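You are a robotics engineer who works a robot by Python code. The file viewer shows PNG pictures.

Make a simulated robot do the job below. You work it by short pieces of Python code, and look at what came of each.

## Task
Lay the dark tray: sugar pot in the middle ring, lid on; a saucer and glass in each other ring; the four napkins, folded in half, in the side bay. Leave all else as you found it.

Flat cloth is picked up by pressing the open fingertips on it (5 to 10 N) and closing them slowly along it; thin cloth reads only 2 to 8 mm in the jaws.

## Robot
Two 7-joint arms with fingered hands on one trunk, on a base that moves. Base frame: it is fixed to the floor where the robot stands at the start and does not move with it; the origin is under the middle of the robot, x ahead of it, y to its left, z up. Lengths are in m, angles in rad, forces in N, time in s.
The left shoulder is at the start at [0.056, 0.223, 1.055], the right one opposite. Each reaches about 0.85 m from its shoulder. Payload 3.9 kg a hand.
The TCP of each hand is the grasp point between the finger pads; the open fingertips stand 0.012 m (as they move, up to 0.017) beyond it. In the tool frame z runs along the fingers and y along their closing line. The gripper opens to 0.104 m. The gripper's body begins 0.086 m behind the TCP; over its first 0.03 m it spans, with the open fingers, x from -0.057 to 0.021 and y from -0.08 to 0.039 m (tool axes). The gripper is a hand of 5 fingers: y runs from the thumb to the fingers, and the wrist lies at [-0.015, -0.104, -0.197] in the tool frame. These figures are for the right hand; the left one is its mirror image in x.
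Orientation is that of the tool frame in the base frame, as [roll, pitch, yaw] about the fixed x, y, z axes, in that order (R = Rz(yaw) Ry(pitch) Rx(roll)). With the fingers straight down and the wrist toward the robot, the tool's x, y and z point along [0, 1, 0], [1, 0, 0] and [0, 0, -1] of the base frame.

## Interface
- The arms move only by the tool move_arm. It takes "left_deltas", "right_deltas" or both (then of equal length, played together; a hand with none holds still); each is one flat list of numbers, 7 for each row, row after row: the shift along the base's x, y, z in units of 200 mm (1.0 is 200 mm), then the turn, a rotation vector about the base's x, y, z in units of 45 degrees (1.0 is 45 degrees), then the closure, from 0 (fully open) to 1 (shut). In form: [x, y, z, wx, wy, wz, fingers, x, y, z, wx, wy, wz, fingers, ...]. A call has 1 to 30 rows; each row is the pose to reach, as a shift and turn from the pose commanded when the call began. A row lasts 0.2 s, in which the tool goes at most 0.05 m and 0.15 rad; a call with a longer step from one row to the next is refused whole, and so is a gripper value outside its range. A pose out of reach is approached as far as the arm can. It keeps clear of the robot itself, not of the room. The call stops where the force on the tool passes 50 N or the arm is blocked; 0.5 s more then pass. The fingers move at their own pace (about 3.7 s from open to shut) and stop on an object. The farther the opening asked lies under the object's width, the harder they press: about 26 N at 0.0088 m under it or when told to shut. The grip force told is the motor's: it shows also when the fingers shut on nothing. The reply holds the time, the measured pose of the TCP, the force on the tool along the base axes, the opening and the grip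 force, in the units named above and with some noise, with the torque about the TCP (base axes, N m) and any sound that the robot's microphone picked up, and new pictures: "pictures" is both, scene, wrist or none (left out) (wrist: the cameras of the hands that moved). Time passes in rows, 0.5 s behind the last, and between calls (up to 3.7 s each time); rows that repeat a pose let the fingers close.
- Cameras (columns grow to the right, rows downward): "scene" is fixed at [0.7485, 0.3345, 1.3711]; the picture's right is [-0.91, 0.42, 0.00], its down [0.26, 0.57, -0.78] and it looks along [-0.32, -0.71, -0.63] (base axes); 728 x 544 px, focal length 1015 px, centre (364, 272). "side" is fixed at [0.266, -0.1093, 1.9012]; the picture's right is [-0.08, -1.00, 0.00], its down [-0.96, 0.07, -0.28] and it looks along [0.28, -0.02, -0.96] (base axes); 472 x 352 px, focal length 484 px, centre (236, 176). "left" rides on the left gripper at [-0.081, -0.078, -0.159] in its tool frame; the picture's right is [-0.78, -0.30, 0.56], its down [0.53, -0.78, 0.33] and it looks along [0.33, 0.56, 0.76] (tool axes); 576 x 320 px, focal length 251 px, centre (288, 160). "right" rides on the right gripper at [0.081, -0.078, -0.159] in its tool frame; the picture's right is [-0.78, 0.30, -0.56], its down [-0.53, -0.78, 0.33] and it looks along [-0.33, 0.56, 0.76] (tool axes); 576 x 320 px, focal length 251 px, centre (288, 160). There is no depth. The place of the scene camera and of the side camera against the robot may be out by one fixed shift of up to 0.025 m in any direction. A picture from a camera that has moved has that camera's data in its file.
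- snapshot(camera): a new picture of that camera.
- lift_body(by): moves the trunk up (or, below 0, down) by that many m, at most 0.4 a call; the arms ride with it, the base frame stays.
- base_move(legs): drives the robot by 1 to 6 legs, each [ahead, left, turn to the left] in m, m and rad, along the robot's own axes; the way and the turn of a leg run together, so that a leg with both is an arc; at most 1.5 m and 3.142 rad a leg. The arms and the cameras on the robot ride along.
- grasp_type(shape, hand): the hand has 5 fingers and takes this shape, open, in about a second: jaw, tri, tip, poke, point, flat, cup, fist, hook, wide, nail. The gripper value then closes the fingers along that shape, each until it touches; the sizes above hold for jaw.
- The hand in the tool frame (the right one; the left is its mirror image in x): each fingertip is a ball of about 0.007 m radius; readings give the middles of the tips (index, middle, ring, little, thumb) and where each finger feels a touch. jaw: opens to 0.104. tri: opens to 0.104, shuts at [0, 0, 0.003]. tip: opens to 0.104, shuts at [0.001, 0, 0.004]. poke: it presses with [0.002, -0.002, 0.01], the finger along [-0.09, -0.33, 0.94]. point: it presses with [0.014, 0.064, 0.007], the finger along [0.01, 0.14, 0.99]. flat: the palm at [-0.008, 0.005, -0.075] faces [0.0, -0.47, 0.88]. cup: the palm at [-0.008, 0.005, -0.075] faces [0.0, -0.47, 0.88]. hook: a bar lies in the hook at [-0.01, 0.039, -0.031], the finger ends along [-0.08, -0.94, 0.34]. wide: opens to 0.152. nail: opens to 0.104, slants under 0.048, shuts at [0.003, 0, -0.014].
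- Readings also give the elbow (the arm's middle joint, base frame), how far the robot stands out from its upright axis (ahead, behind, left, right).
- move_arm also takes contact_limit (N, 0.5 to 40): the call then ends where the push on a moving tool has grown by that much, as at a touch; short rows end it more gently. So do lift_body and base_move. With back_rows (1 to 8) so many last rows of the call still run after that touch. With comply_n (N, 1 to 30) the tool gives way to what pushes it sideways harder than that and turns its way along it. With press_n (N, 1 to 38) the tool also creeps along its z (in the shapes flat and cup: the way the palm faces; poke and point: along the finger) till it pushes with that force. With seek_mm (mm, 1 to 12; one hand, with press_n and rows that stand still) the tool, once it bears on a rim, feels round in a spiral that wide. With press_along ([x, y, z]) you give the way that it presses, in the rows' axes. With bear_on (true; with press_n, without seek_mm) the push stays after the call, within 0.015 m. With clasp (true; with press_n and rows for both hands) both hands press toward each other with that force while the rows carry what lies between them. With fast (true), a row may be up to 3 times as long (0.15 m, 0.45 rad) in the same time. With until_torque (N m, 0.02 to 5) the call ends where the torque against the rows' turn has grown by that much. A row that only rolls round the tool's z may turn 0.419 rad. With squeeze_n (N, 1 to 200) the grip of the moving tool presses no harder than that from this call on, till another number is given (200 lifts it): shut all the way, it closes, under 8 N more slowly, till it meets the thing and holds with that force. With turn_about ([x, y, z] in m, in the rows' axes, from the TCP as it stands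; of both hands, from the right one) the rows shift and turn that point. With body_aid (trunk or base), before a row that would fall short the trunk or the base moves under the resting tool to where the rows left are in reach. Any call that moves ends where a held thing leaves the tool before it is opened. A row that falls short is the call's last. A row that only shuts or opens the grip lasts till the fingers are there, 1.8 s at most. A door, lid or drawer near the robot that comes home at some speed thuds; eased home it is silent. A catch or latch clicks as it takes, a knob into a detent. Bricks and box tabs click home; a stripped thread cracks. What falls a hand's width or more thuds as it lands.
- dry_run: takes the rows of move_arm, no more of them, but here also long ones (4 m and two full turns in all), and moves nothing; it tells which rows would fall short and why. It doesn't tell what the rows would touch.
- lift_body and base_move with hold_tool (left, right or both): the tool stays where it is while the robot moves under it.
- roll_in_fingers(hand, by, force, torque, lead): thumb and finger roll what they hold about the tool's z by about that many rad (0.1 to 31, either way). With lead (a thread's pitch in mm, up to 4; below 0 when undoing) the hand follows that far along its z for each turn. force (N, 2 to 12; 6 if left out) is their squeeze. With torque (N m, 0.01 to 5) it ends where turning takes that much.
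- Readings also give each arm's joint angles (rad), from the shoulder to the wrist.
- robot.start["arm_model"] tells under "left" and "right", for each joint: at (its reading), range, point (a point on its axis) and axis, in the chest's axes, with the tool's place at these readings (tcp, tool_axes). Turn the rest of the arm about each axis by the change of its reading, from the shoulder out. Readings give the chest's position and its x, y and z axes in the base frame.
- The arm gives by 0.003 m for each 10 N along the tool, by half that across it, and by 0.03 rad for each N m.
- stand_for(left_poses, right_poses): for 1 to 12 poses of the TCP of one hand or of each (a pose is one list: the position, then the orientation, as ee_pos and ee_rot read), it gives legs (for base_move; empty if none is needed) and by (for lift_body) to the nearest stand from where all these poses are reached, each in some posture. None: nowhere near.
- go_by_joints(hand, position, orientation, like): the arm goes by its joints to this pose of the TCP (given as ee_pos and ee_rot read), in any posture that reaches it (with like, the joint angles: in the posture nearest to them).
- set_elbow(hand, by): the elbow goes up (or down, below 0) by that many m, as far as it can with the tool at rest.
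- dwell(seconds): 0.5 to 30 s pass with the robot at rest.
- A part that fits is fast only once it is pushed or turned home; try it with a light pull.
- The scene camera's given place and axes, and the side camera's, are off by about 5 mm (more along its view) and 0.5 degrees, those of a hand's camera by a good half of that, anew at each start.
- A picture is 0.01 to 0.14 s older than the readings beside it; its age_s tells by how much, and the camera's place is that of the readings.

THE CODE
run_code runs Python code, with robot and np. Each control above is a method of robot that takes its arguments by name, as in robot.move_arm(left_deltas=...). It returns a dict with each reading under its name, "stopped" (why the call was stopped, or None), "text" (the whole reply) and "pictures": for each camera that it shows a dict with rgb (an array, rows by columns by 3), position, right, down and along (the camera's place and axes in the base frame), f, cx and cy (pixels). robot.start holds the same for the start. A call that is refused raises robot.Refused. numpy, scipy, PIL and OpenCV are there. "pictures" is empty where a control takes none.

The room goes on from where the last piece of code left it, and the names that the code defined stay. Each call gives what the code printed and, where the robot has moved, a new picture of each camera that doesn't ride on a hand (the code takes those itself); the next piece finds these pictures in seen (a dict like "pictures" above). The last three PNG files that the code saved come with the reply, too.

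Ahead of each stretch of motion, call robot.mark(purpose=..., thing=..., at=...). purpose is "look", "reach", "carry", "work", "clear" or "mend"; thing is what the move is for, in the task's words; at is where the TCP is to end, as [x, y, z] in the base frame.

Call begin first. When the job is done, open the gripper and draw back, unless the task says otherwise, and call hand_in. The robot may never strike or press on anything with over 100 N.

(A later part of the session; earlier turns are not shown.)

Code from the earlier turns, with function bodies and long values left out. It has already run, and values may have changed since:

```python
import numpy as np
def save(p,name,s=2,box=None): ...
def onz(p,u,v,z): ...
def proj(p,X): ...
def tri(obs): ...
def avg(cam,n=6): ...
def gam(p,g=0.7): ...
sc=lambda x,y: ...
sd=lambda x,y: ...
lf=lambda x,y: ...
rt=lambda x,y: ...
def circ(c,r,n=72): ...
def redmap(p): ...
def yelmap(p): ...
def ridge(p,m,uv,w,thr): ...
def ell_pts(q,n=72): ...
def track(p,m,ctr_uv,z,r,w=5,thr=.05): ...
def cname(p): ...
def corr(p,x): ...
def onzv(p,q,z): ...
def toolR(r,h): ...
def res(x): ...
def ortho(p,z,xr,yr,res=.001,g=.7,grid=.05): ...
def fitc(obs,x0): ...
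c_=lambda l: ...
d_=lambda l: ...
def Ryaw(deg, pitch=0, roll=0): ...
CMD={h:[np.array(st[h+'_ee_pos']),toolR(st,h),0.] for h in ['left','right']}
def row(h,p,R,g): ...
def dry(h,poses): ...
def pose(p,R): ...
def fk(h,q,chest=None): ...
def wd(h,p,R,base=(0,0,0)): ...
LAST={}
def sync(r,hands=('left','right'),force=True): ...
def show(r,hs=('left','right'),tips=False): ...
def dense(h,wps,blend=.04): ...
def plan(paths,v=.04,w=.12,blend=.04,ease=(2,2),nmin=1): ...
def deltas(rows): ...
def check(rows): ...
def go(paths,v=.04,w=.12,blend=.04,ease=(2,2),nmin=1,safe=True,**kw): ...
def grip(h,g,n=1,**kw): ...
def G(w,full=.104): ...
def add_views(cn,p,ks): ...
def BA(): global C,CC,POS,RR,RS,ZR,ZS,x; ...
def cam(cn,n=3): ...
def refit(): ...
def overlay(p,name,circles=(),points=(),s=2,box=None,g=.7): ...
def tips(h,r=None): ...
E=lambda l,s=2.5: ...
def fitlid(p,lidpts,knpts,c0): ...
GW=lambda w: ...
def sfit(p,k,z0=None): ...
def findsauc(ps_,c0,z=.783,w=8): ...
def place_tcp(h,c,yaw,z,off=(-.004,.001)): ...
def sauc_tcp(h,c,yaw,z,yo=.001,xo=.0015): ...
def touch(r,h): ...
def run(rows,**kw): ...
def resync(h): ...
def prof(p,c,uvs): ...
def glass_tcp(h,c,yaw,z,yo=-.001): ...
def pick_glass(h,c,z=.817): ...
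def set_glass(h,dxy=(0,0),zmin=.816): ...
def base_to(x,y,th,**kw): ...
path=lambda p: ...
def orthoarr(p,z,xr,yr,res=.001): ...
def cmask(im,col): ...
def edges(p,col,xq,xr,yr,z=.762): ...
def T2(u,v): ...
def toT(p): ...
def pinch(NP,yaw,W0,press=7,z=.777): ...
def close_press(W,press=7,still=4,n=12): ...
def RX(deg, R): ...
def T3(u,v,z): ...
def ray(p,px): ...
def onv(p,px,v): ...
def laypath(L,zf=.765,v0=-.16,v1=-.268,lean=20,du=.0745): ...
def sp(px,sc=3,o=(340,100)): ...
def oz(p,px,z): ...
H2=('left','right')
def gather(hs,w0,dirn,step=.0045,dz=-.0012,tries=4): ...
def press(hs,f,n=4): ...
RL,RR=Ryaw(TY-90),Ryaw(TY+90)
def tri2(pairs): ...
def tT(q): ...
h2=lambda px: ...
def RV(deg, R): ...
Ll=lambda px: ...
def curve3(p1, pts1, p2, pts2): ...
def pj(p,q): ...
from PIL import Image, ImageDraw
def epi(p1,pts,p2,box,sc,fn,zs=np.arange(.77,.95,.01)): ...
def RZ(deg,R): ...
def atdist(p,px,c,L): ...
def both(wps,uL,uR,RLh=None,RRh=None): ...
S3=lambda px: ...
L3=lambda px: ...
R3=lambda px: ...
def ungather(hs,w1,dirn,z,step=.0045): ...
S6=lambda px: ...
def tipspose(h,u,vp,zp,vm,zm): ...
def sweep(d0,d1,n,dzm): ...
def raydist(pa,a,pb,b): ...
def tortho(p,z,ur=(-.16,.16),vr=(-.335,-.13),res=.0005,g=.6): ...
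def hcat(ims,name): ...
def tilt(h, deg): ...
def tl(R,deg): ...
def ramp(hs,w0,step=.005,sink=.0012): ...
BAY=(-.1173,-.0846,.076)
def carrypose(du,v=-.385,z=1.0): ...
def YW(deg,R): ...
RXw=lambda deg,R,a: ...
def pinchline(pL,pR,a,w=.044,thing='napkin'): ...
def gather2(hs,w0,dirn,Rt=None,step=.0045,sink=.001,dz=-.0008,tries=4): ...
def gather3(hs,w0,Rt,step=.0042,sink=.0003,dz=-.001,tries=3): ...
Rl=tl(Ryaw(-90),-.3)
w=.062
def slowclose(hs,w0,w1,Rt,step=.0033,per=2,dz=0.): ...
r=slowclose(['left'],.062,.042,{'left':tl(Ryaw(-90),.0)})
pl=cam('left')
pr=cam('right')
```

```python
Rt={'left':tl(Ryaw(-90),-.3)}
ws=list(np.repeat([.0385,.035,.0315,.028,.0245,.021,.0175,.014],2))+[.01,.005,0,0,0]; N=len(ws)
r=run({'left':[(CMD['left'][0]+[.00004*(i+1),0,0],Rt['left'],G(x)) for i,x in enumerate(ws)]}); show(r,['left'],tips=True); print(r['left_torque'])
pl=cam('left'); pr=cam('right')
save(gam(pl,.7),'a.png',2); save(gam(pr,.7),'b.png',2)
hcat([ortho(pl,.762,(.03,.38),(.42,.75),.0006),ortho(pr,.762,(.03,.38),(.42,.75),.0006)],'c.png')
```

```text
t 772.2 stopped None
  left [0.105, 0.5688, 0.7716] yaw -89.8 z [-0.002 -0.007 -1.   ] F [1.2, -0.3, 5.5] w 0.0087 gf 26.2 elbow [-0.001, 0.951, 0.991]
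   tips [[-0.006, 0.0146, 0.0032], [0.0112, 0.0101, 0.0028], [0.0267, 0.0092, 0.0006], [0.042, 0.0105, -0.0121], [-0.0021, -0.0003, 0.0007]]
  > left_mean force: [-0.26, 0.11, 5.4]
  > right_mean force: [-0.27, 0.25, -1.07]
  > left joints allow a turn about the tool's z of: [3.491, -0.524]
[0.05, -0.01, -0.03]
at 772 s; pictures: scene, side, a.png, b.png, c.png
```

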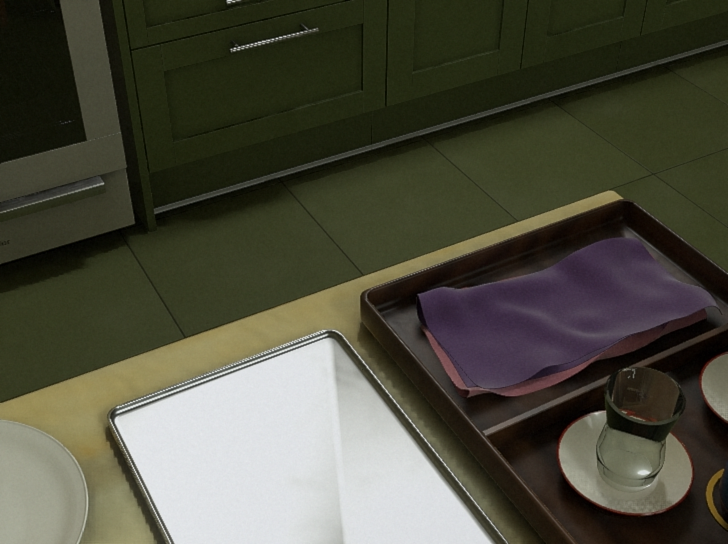

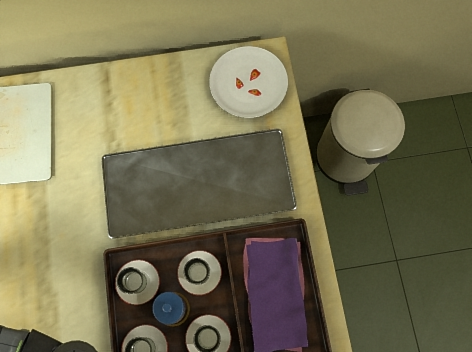

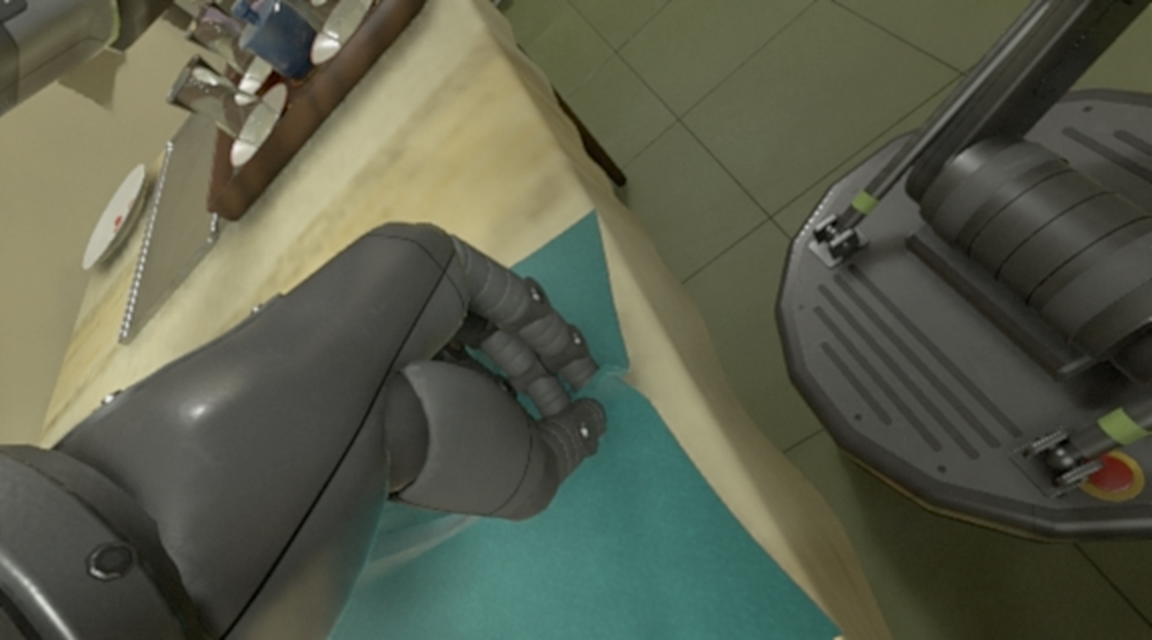

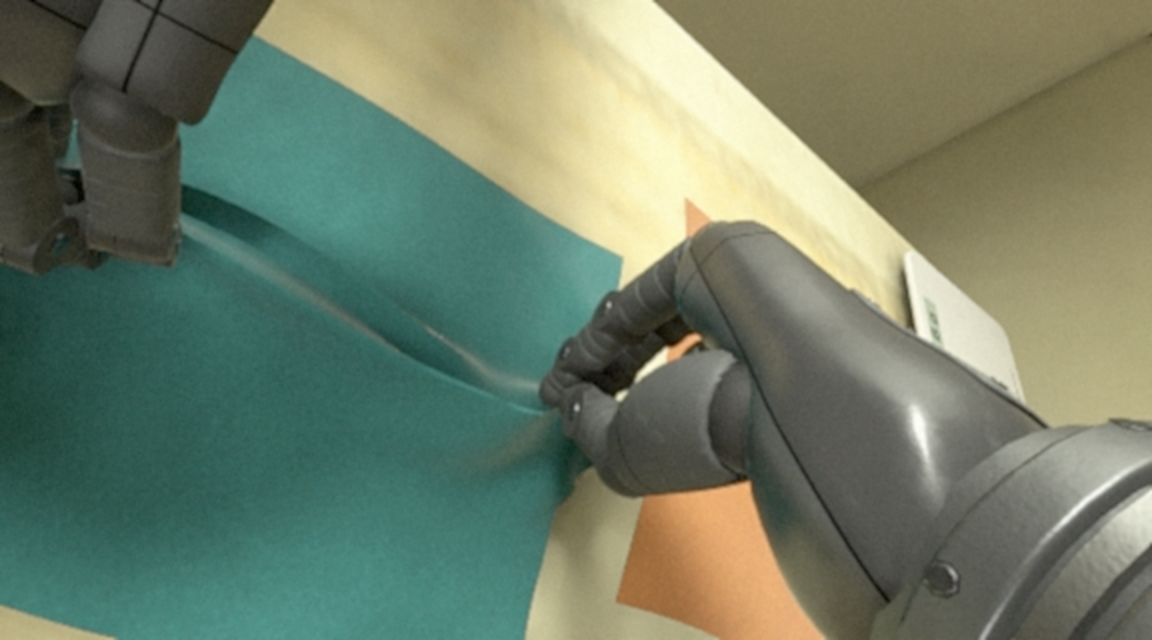

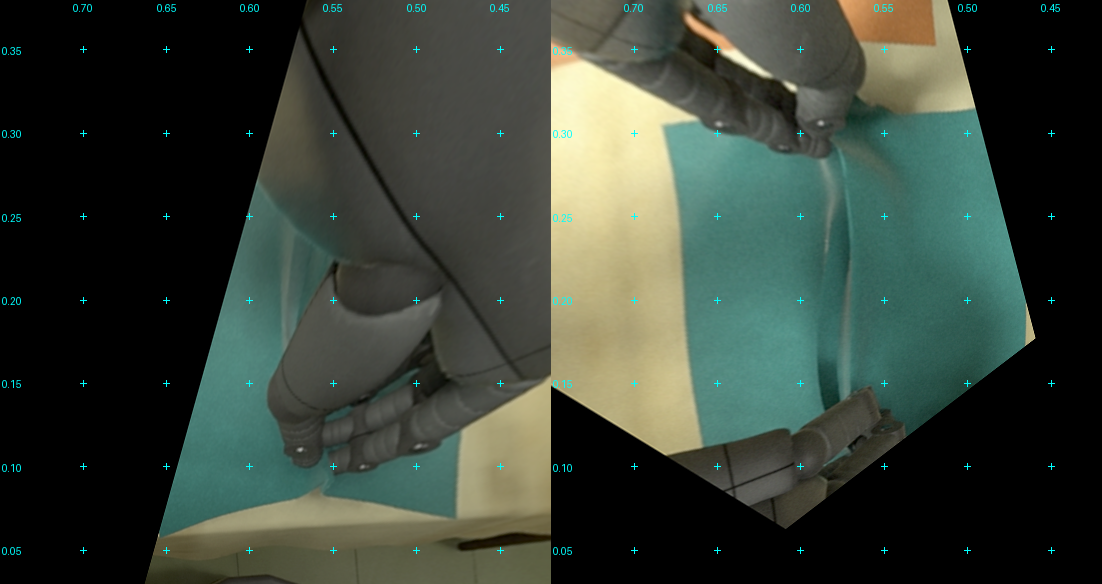

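```python
print(BAY, carrypose(.0915))
robot.mark(purpose='carry',thing='teal napkin',at=[.287,.57,.92])
CMD['left'][0]=np.array(LAST['r']['left_ee_pos'])-[0,0,.0017]; CMD['right'][0]=np.array(LAST['r']['right_ee_pos'])
Rl,Rr=Ryaw(-87),Ryaw(92)
P={'left':[(np.array([.104,.567,.81]),CMD['left'][1],1),(np.array([.103,.562,.92]),Rl,1)],
   'right':[(np.array([.2874,.5704,.812]),CMD['right'][1],1),(np.array([.288,.565,.92]),Rr,1)]}
r=go(P,v=.012,ease=(4,3),blend=.02); show(r,tips=True)
pl=cam('left'); pr=cam('right')
save(gam(pl,.7),'a.png',2); save(gam(pr,.7),'b.png',2)
```

```text
(-0.1173, -0.0846, 0.076) {'left': (array([0.15342788, 0.16334825, 1.        ]), array([[ 0.99643938,  0.08431227,  0.        ],
       [ 0.08431227, -0.99643938,  0.        ],
       [ 0.        ,  0.        , -1.        ]]), 1), 'right': (array([0.33577629, 0.17877739, 1.        ]), array([[-0.99643938, -0.08431227,  0.        ],
       [-0.08431227,  0.99643938,  0.        ],
       [ 0.        ,  0.        , -1.        ]]), 1)}
t 776.0 stopped None
  left [0.102, 0.562, 0.9195] yaw -86.8 z [-0.005 -0.001 -1.   ] F [0.1, -0.9, -0.8] w 0.008 gf 26.1 elbow [0.019, 0.948, 1.055]
   tips [[-0.0075, 0.0143, 0.0025], [0.0118, 0.0103, 0.0031], [0.0268, 0.0082, -0.0005], [0.0421, 0.0095, -0.0133], [-0.0021, -0.0003, 0.0007]]
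  right [0.2884, 0.5652, 0.9208] yaw 91.9 z [ 0.002  0.009 -1.   ] F [-0.3, 0.3, -0.9] w 0.0011 gf 26.5 elbow [0.204, 0.202, 0.991]
   tips [[0.0063, 0.0056, 0.0032], [-0.011, 0.008, 0.004], [-0.0272, 0.0026, 0.0014], [-0.0427, 0.0034, -0.0124], [-0.0008, 0.0034, -0.0015]]
  > left joints allow a turn about the tool's z of: [3.316, -0.349]
  > right joints allow a turn about the tool's z of: [2.967, -1.396]
at 777 s; pictures: scene, side, a.png, b.png
```

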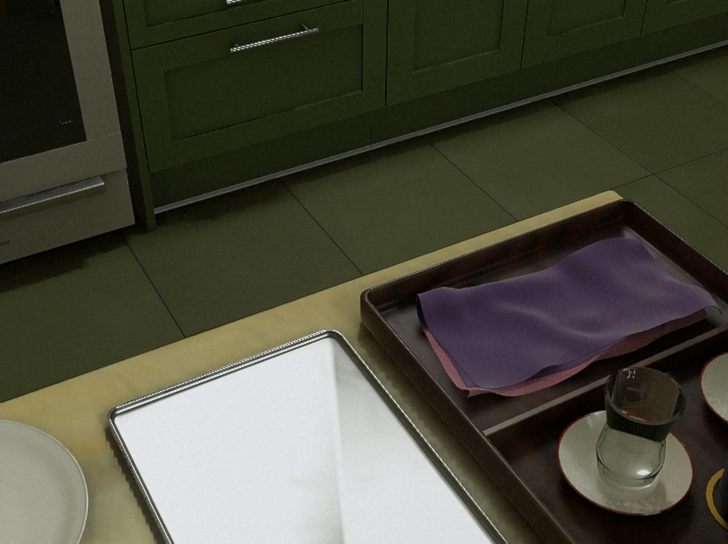

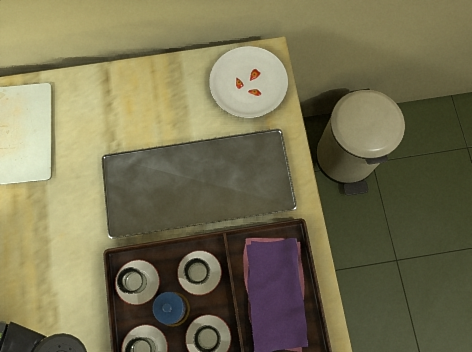

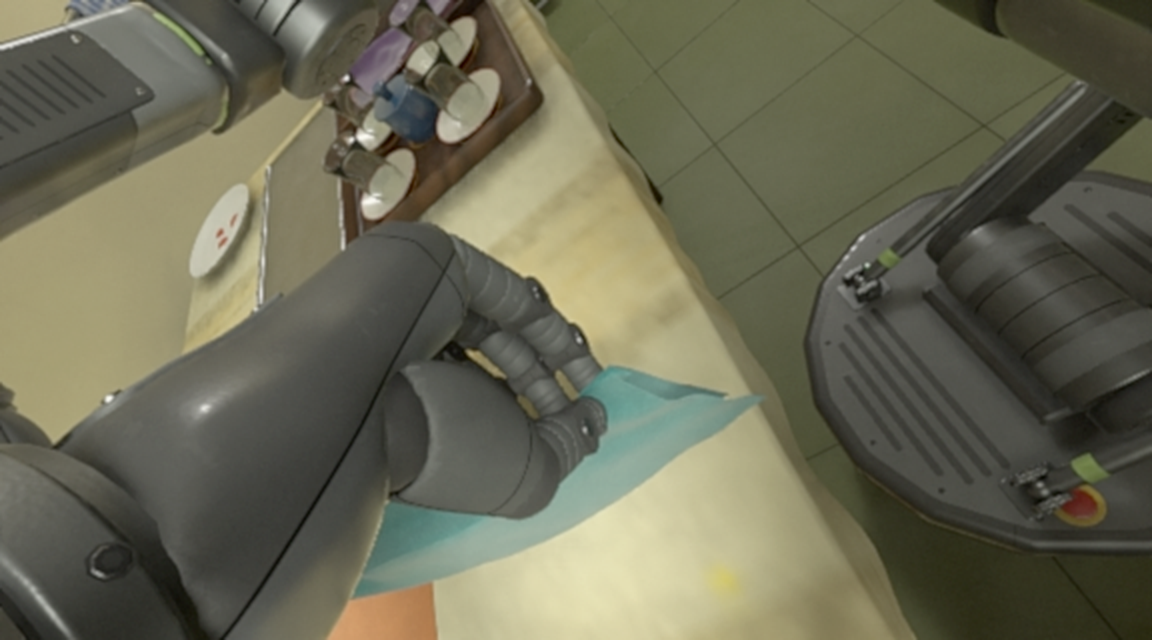

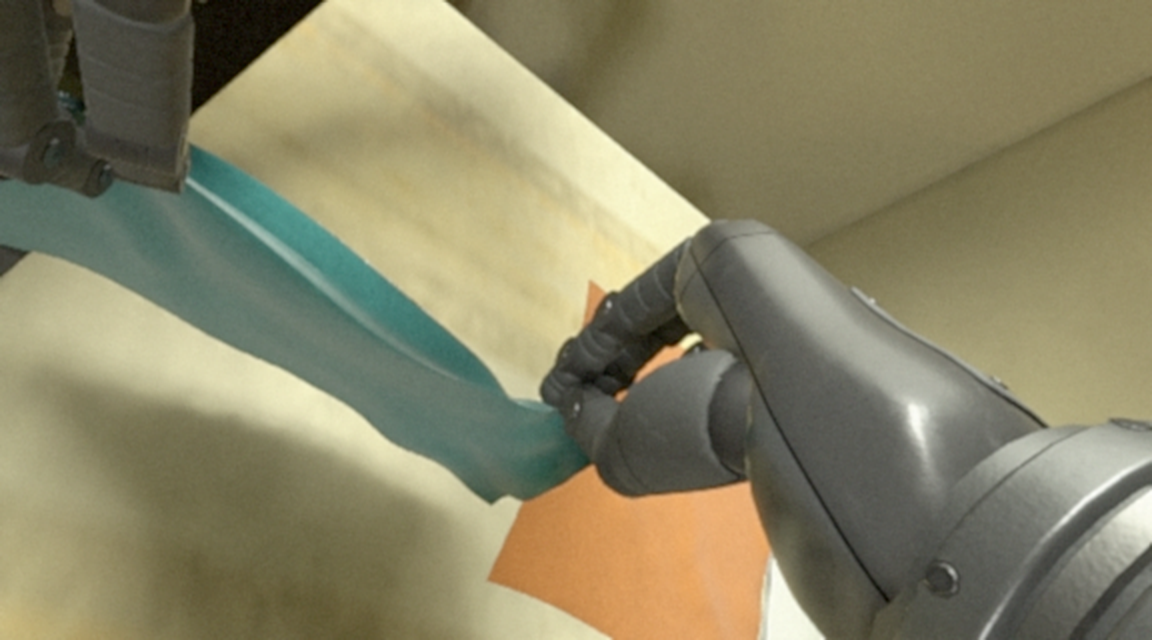

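```python
robot.mark(purpose='carry',thing='teal napkin',at=[float(x) for x in T3(.094,-.385,1.0)])
cp=carrypose(.094)
P={h:[(np.r_[CMD[h][0][:2]*.75+cp[h][0][:2]*.25,1.0],cp[h][1],1),cp[h]] for h in H2}
r=go(P,v=.03,ease=(4,4),blend=.06); show(r)
if not r['stopped']:
    r=base_to(*BAY); show(r)
ps=cam('side'); pc=cam('scene')
save(gam(ps,.7),'a.png',2); save(gam(pc,.7),'b.png',1.5)
```

```text
t 781.6 stopped None
  left [0.1496, 0.1628, 0.9986] yaw -85.1 z [-0.     0.002 -1.   ] F [0.3, -0.6, -0.6] w 0.008 gf 25.6 elbow [0.136, 0.573, 1.181]
  right [0.3386, 0.1789, 1.0001] yaw 94.7 z [ 0.003  0.011 -1.   ] F [-0.6, 0.1, -1.0] w 0.0011 gf 25.7 elbow [0.118, -0.005, 1.035]
  > left joints allow a turn about the tool's z of: [0.349, -0.175]
  > right joints allow a turn about the tool's z of: [4.189, -1.222]
base [-0.1164, -0.0938, 0.077] None
t 786.0 stopped None
  left [0.2217, -0.3732, 0.9985] yaw -85.2 z [-0.002  0.003 -1.   ] F [-0.3, -1.0, -0.5] w 0.008 gf 26.4 elbow [0.209, 0.037, 1.18]
  right [0.4104, -0.3577, 0.9998] yaw 94.5 z [ 0.002  0.011 -1.   ] F [-0.4, 0.4, -1.1] w 0.0011 gf 26.0 elbow [0.189, -0.541, 1.034]
at 787 s; pictures: scene, side, a.png, b.png
```

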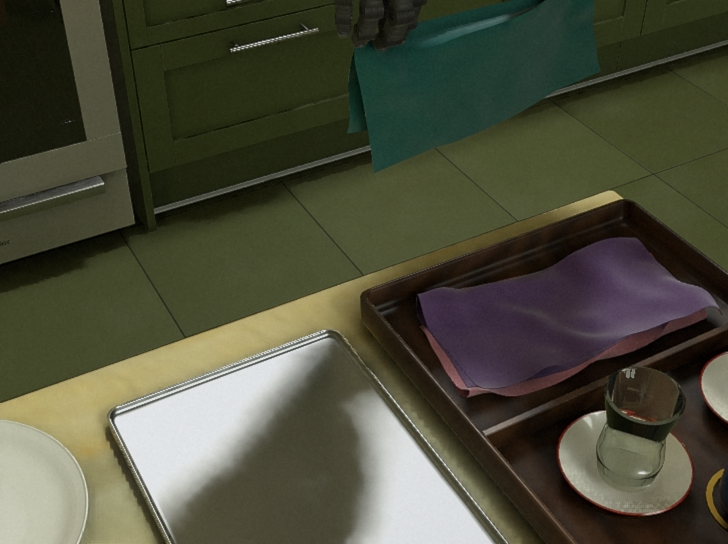

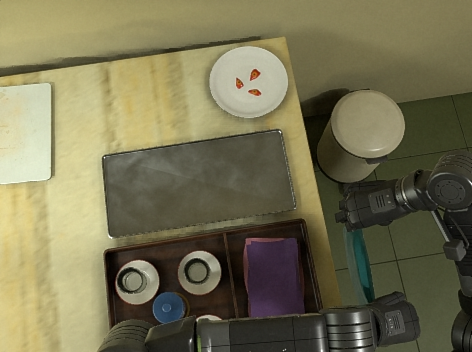

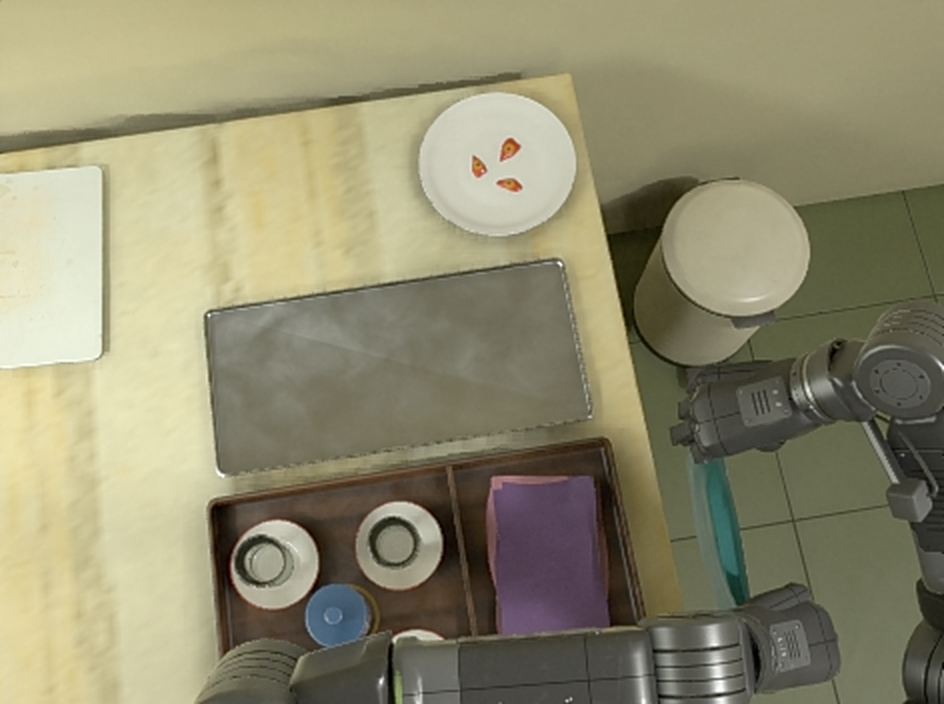

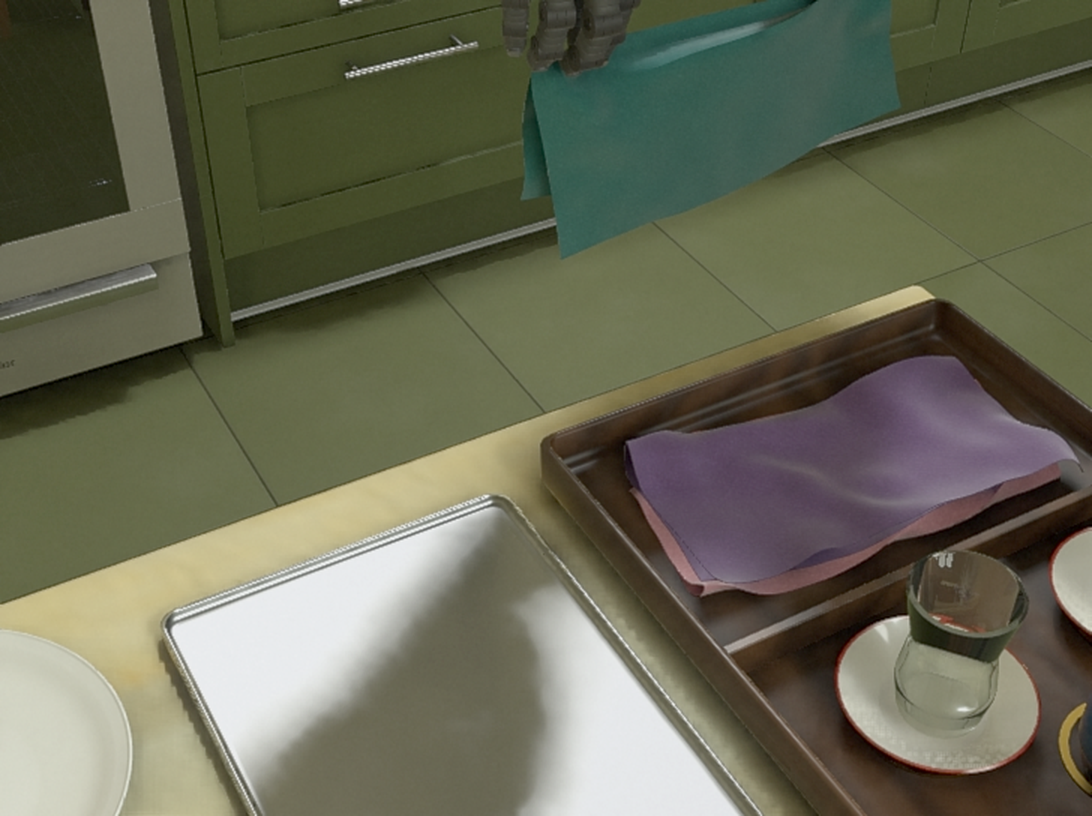

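```python
def onu(p,px,u):
    a=oz(p,px,.76); o=np.array(p['position']); ta,to=tT(a),tT(o); k=(u-to[0])/(ta[0]-to[0]); return tT(o+k*(a-o)).round(4)
print([tT(LAST['r'][h+'_ee_pos']).round(4) for h in H2])
for nm,px in (('far+v',(562,257)),('far-v',(522,198)),('far top',(533,72)),('near+v',(900,106))):
    px=np.array(px)/1.5
    print(nm,[onv(pc,px,v).round(3) for v in (-.41,-.395,-.38,-.365)])
save(gam(pc,.6),'a.png',3.5,(330,0,620,190))
hcat([tortho(pc,.785),tortho(ps,.785)],'b.png')
pl=cam('left'); pr=cam('right')
hcat([Image.fromarray(gam(pl,.7)['rgb'].astype('uint8')).resize((864,480)),Image.fromarray(gam(pr,.7)['rgb'].astype('uint8')).resize((864,480))],'c.png')
```

```text
[array([-0.0947, -0.3897,  0.9985]), array([ 0.0946, -0.3892,  0.9998])]
far+v [array([ 0.093, -0.41 ,  0.851]), array([ 0.101, -0.395,  0.862]), array([ 0.11 , -0.38 ,  0.874]), array([ 0.118, -0.365,  0.885])]
far-v [array([ 0.12 , -0.41 ,  0.901]), array([ 0.128, -0.395,  0.911]), array([ 0.136, -0.38 ,  0.921]), array([ 0.144, -0.365,  0.931])]
far top [array([ 0.113, -0.41 ,  0.98 ]), array([ 0.121, -0.395,  0.988]), array([ 0.129, -0.38 ,  0.996]), array([ 0.137, -0.365,  1.005])]
near+v [array([-0.163, -0.41 ,  0.89 ]), array([-0.149, -0.395,  0.9  ]), array([-0.135, -0.38 ,  0.911]), array([-0.121, -0.365,  0.921])]
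at 787 s; pictures: a.png, b.png, c.png
```

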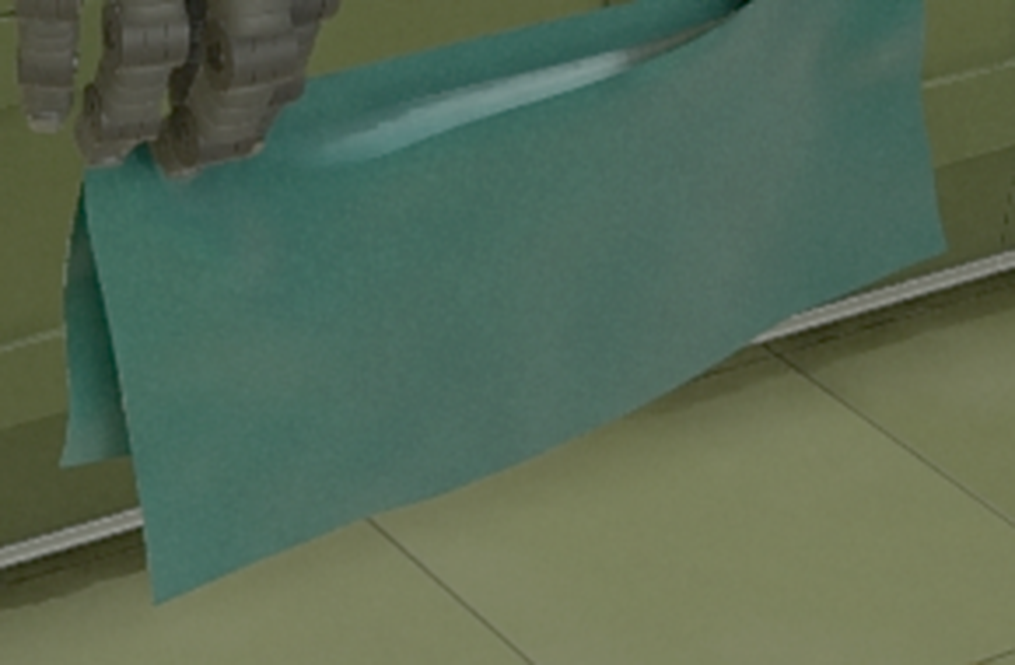

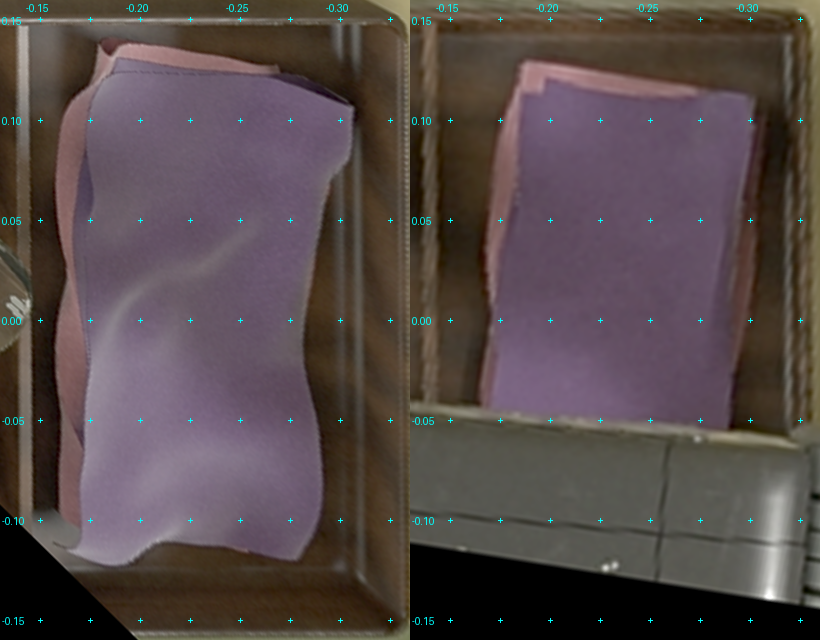

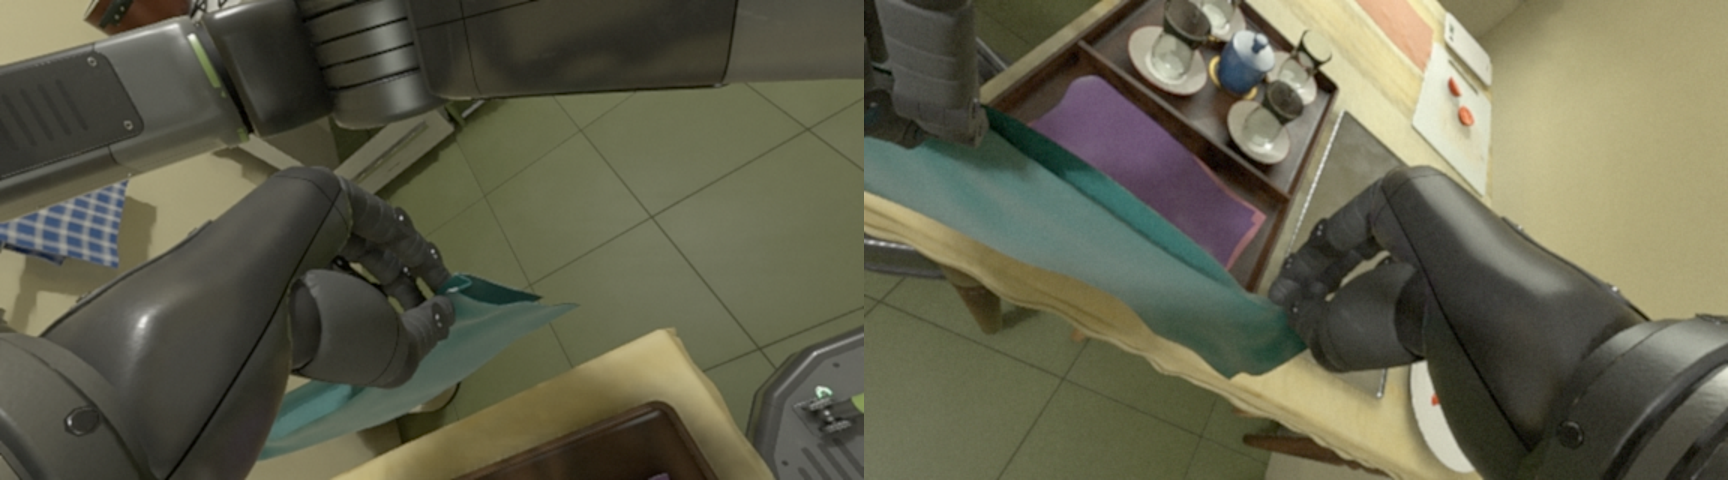

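```python
for h in H2: resync(h)
uL,uR=-.0975,.0925
def two(wl,wr):
    return {'left':[(T3(uL,w[0],w[1]),RX(w[2],RL),w[3] if len(w)>3 else 1) for w in wl],
            'right':[(T3(uR,w[0],w[1]),RX(w[2],RR),w[3] if len(w)>3 else 1) for w in wr]}
robot.mark(purpose='carry',thing='teal napkin',at=[float(x) for x in T3(uR,-.19,.805)])
P=two([(-.402,.95,0),(-.400,.843,-2),(-.33,.836,-5),(-.275,.838,-8)],[(-.402,.955,0),(-.400,.855,-2),(-.325,.848,-5),(-.262,.848,-8)])
rows=plan(P,v=.02,blend=.025,ease=(3,3)); print(len(rows['left']),check(rows))
```

```text
17 (17, ['every row is in reach'])
at 787 s; pictures: scene, side
```

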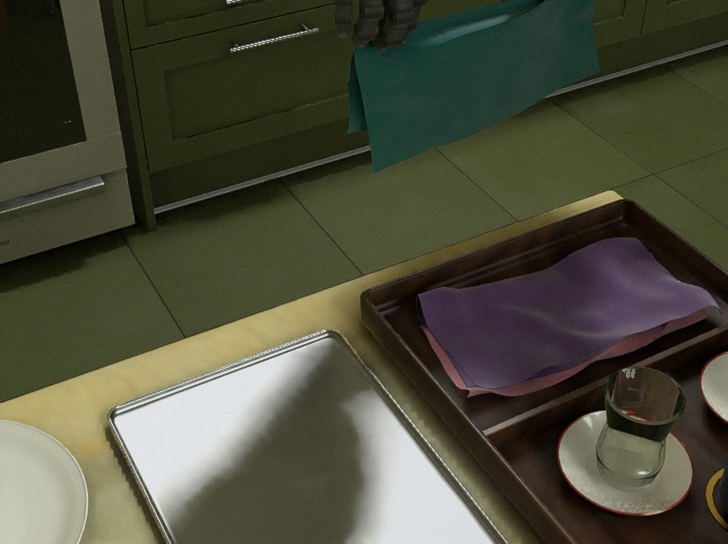

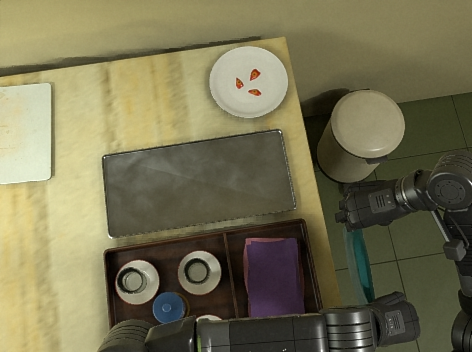

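```python
r=go(P,v=.016,blend=.025,ease=(3,3)); show(r)
def look():
    global ps,pc,pl,pr
    ps=cam('side'); pc=cam('scene'); pl=cam('left'); pr=cam('right')
    save(gam(pc,.6),'a.png',3,(340,100,728,420))
    hcat([tortho(pc,.79,vr=(-.37,-.13)),tortho(ps,.79,vr=(-.37,-.13))],'b.png')
    hcat([Image.fromarray(gam(pl,.7)['rgb'].astype('uint8')).resize((864,480)),Image.fromarray(gam(pr,.7)['rgb'].astype('uint8')).resize((864,480))],'c.png')
look()
```

```text
t 791.9 stopped None
  left [0.2086, -0.2587, 0.8382] yaw -85.6 z [ 0.013 -0.139 -0.99 ] F [-0.1, -1.0, -0.6] w 0.008 gf 26.4 elbow [0.244, 0.175, 1.021]
  right [0.3977, -0.2306, 0.8478] yaw 94.5 z [ 0.013 -0.137 -0.991] F [-0.5, -0.3, -1.2] w 0.0011 gf 26.0 elbow [0.207, -0.502, 0.966]
  > left joints allow a turn about the tool's z of: [2.094, -1.92]
  > right joints allow a turn about the tool's z of: [3.491, -2.269]
at 792 s; pictures: scene, side, a.png, b.png, c.png
```

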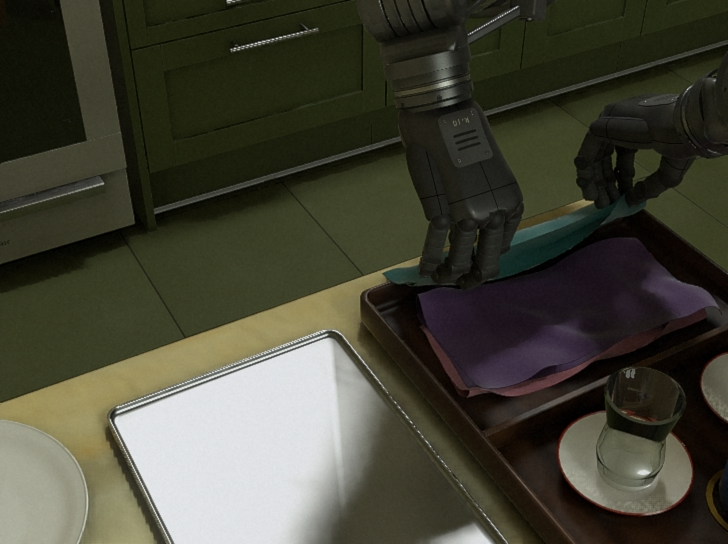

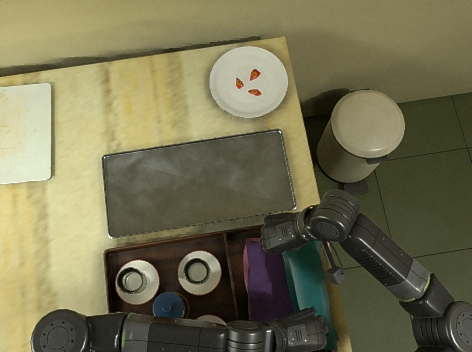

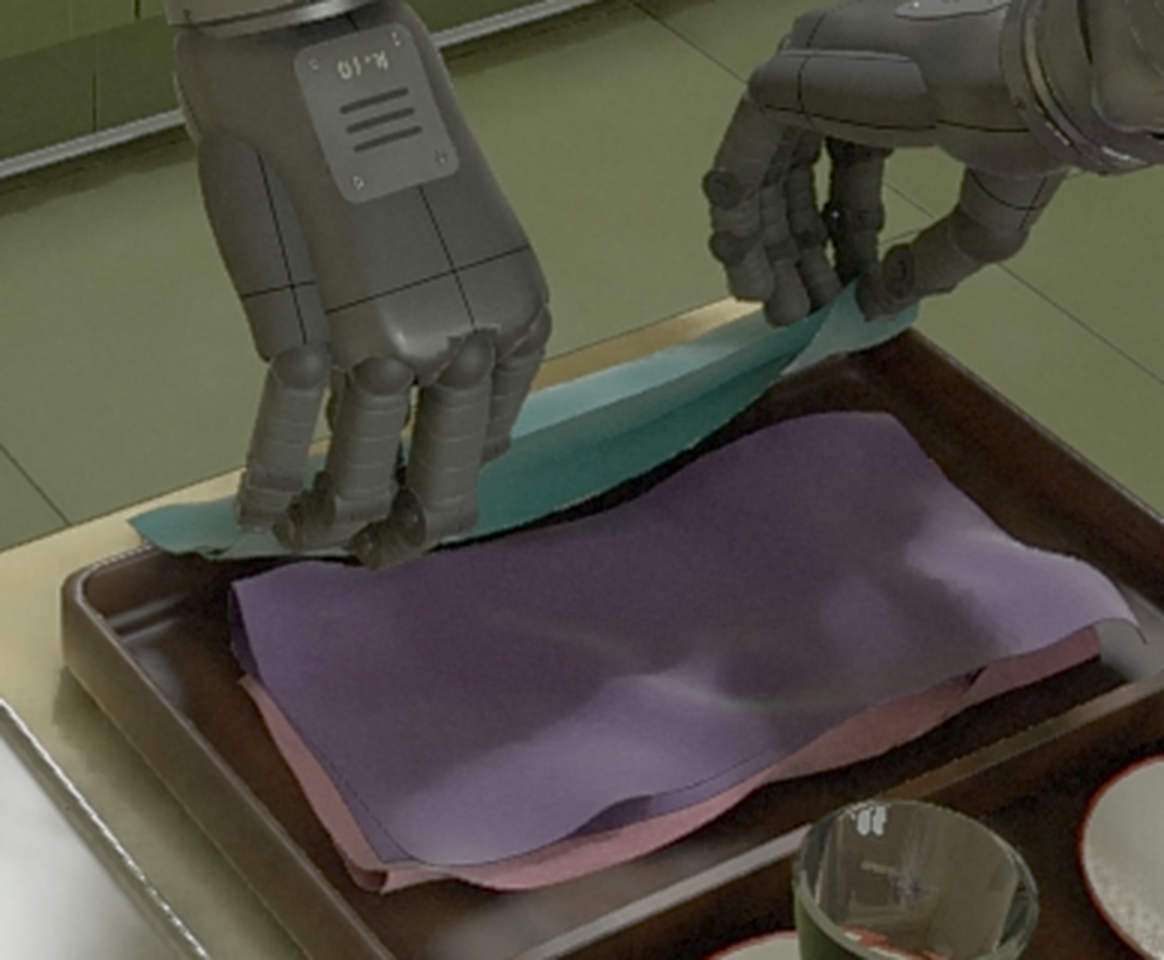

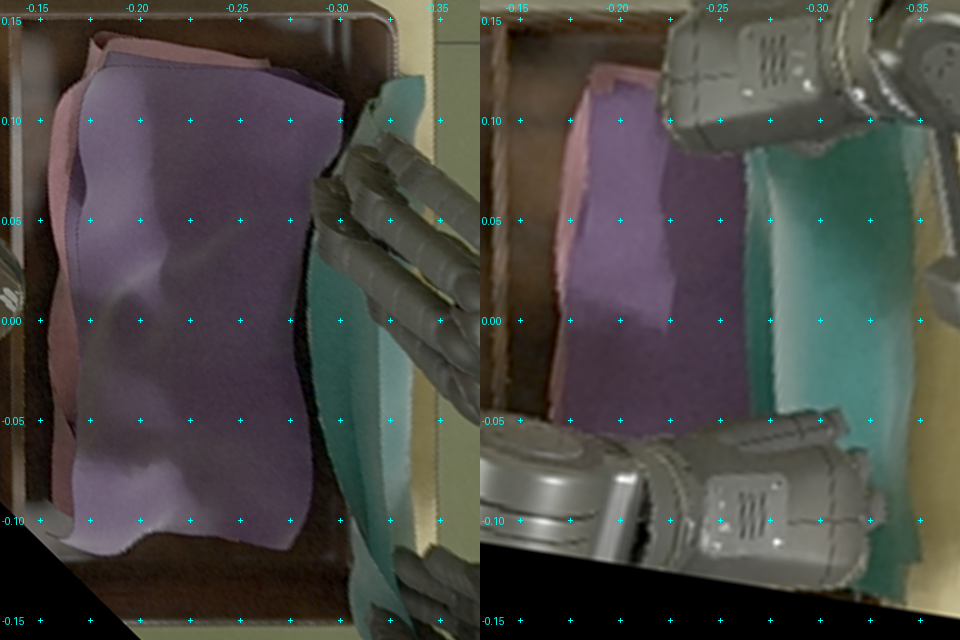

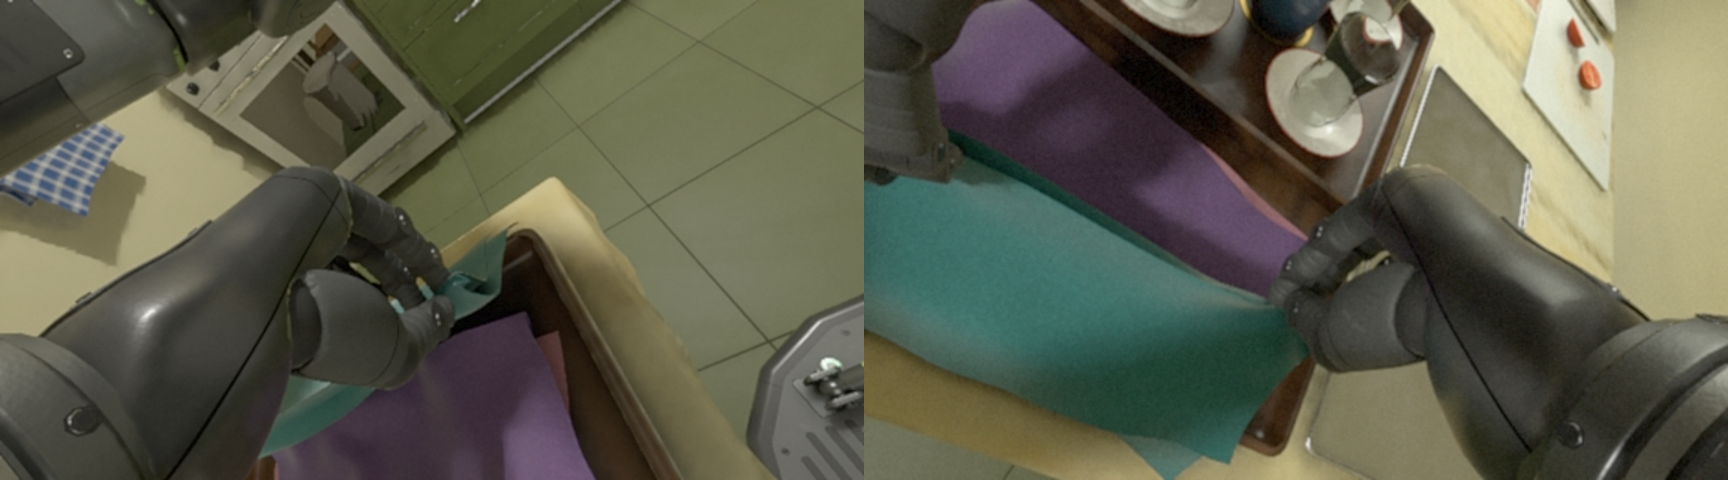

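```python
P=two([(-.238,.829,-10),(-.203,.807,-12)],[(-.222,.836,-10),(-.186,.808,-12)])
r=go(P,v=.01,blend=.02,ease=(2,3)); show(r)
look()
```

```text
t 795.7 stopped None
  left [0.2043, -0.1873, 0.8072] yaw -85.4 z [ 0.015 -0.208 -0.978] F [0.5, -0.6, -0.7] w 0.008 gf 26.1 elbow [0.217, 0.26, 0.994]
  right [0.3917, -0.1549, 0.8083] yaw 94.5 z [ 0.016 -0.204 -0.979] F [-0.6, -0.1, -1.0] w 0.0011 gf 25.3 elbow [0.233, -0.451, 0.951]
  > left joints allow a turn about the tool's z of: [3.316, -2.443]
  > right joints allow a turn about the tool's z of: [3.665, -2.443]
at 796 s; pictures: scene, side, a.png, b.png, c.png
```

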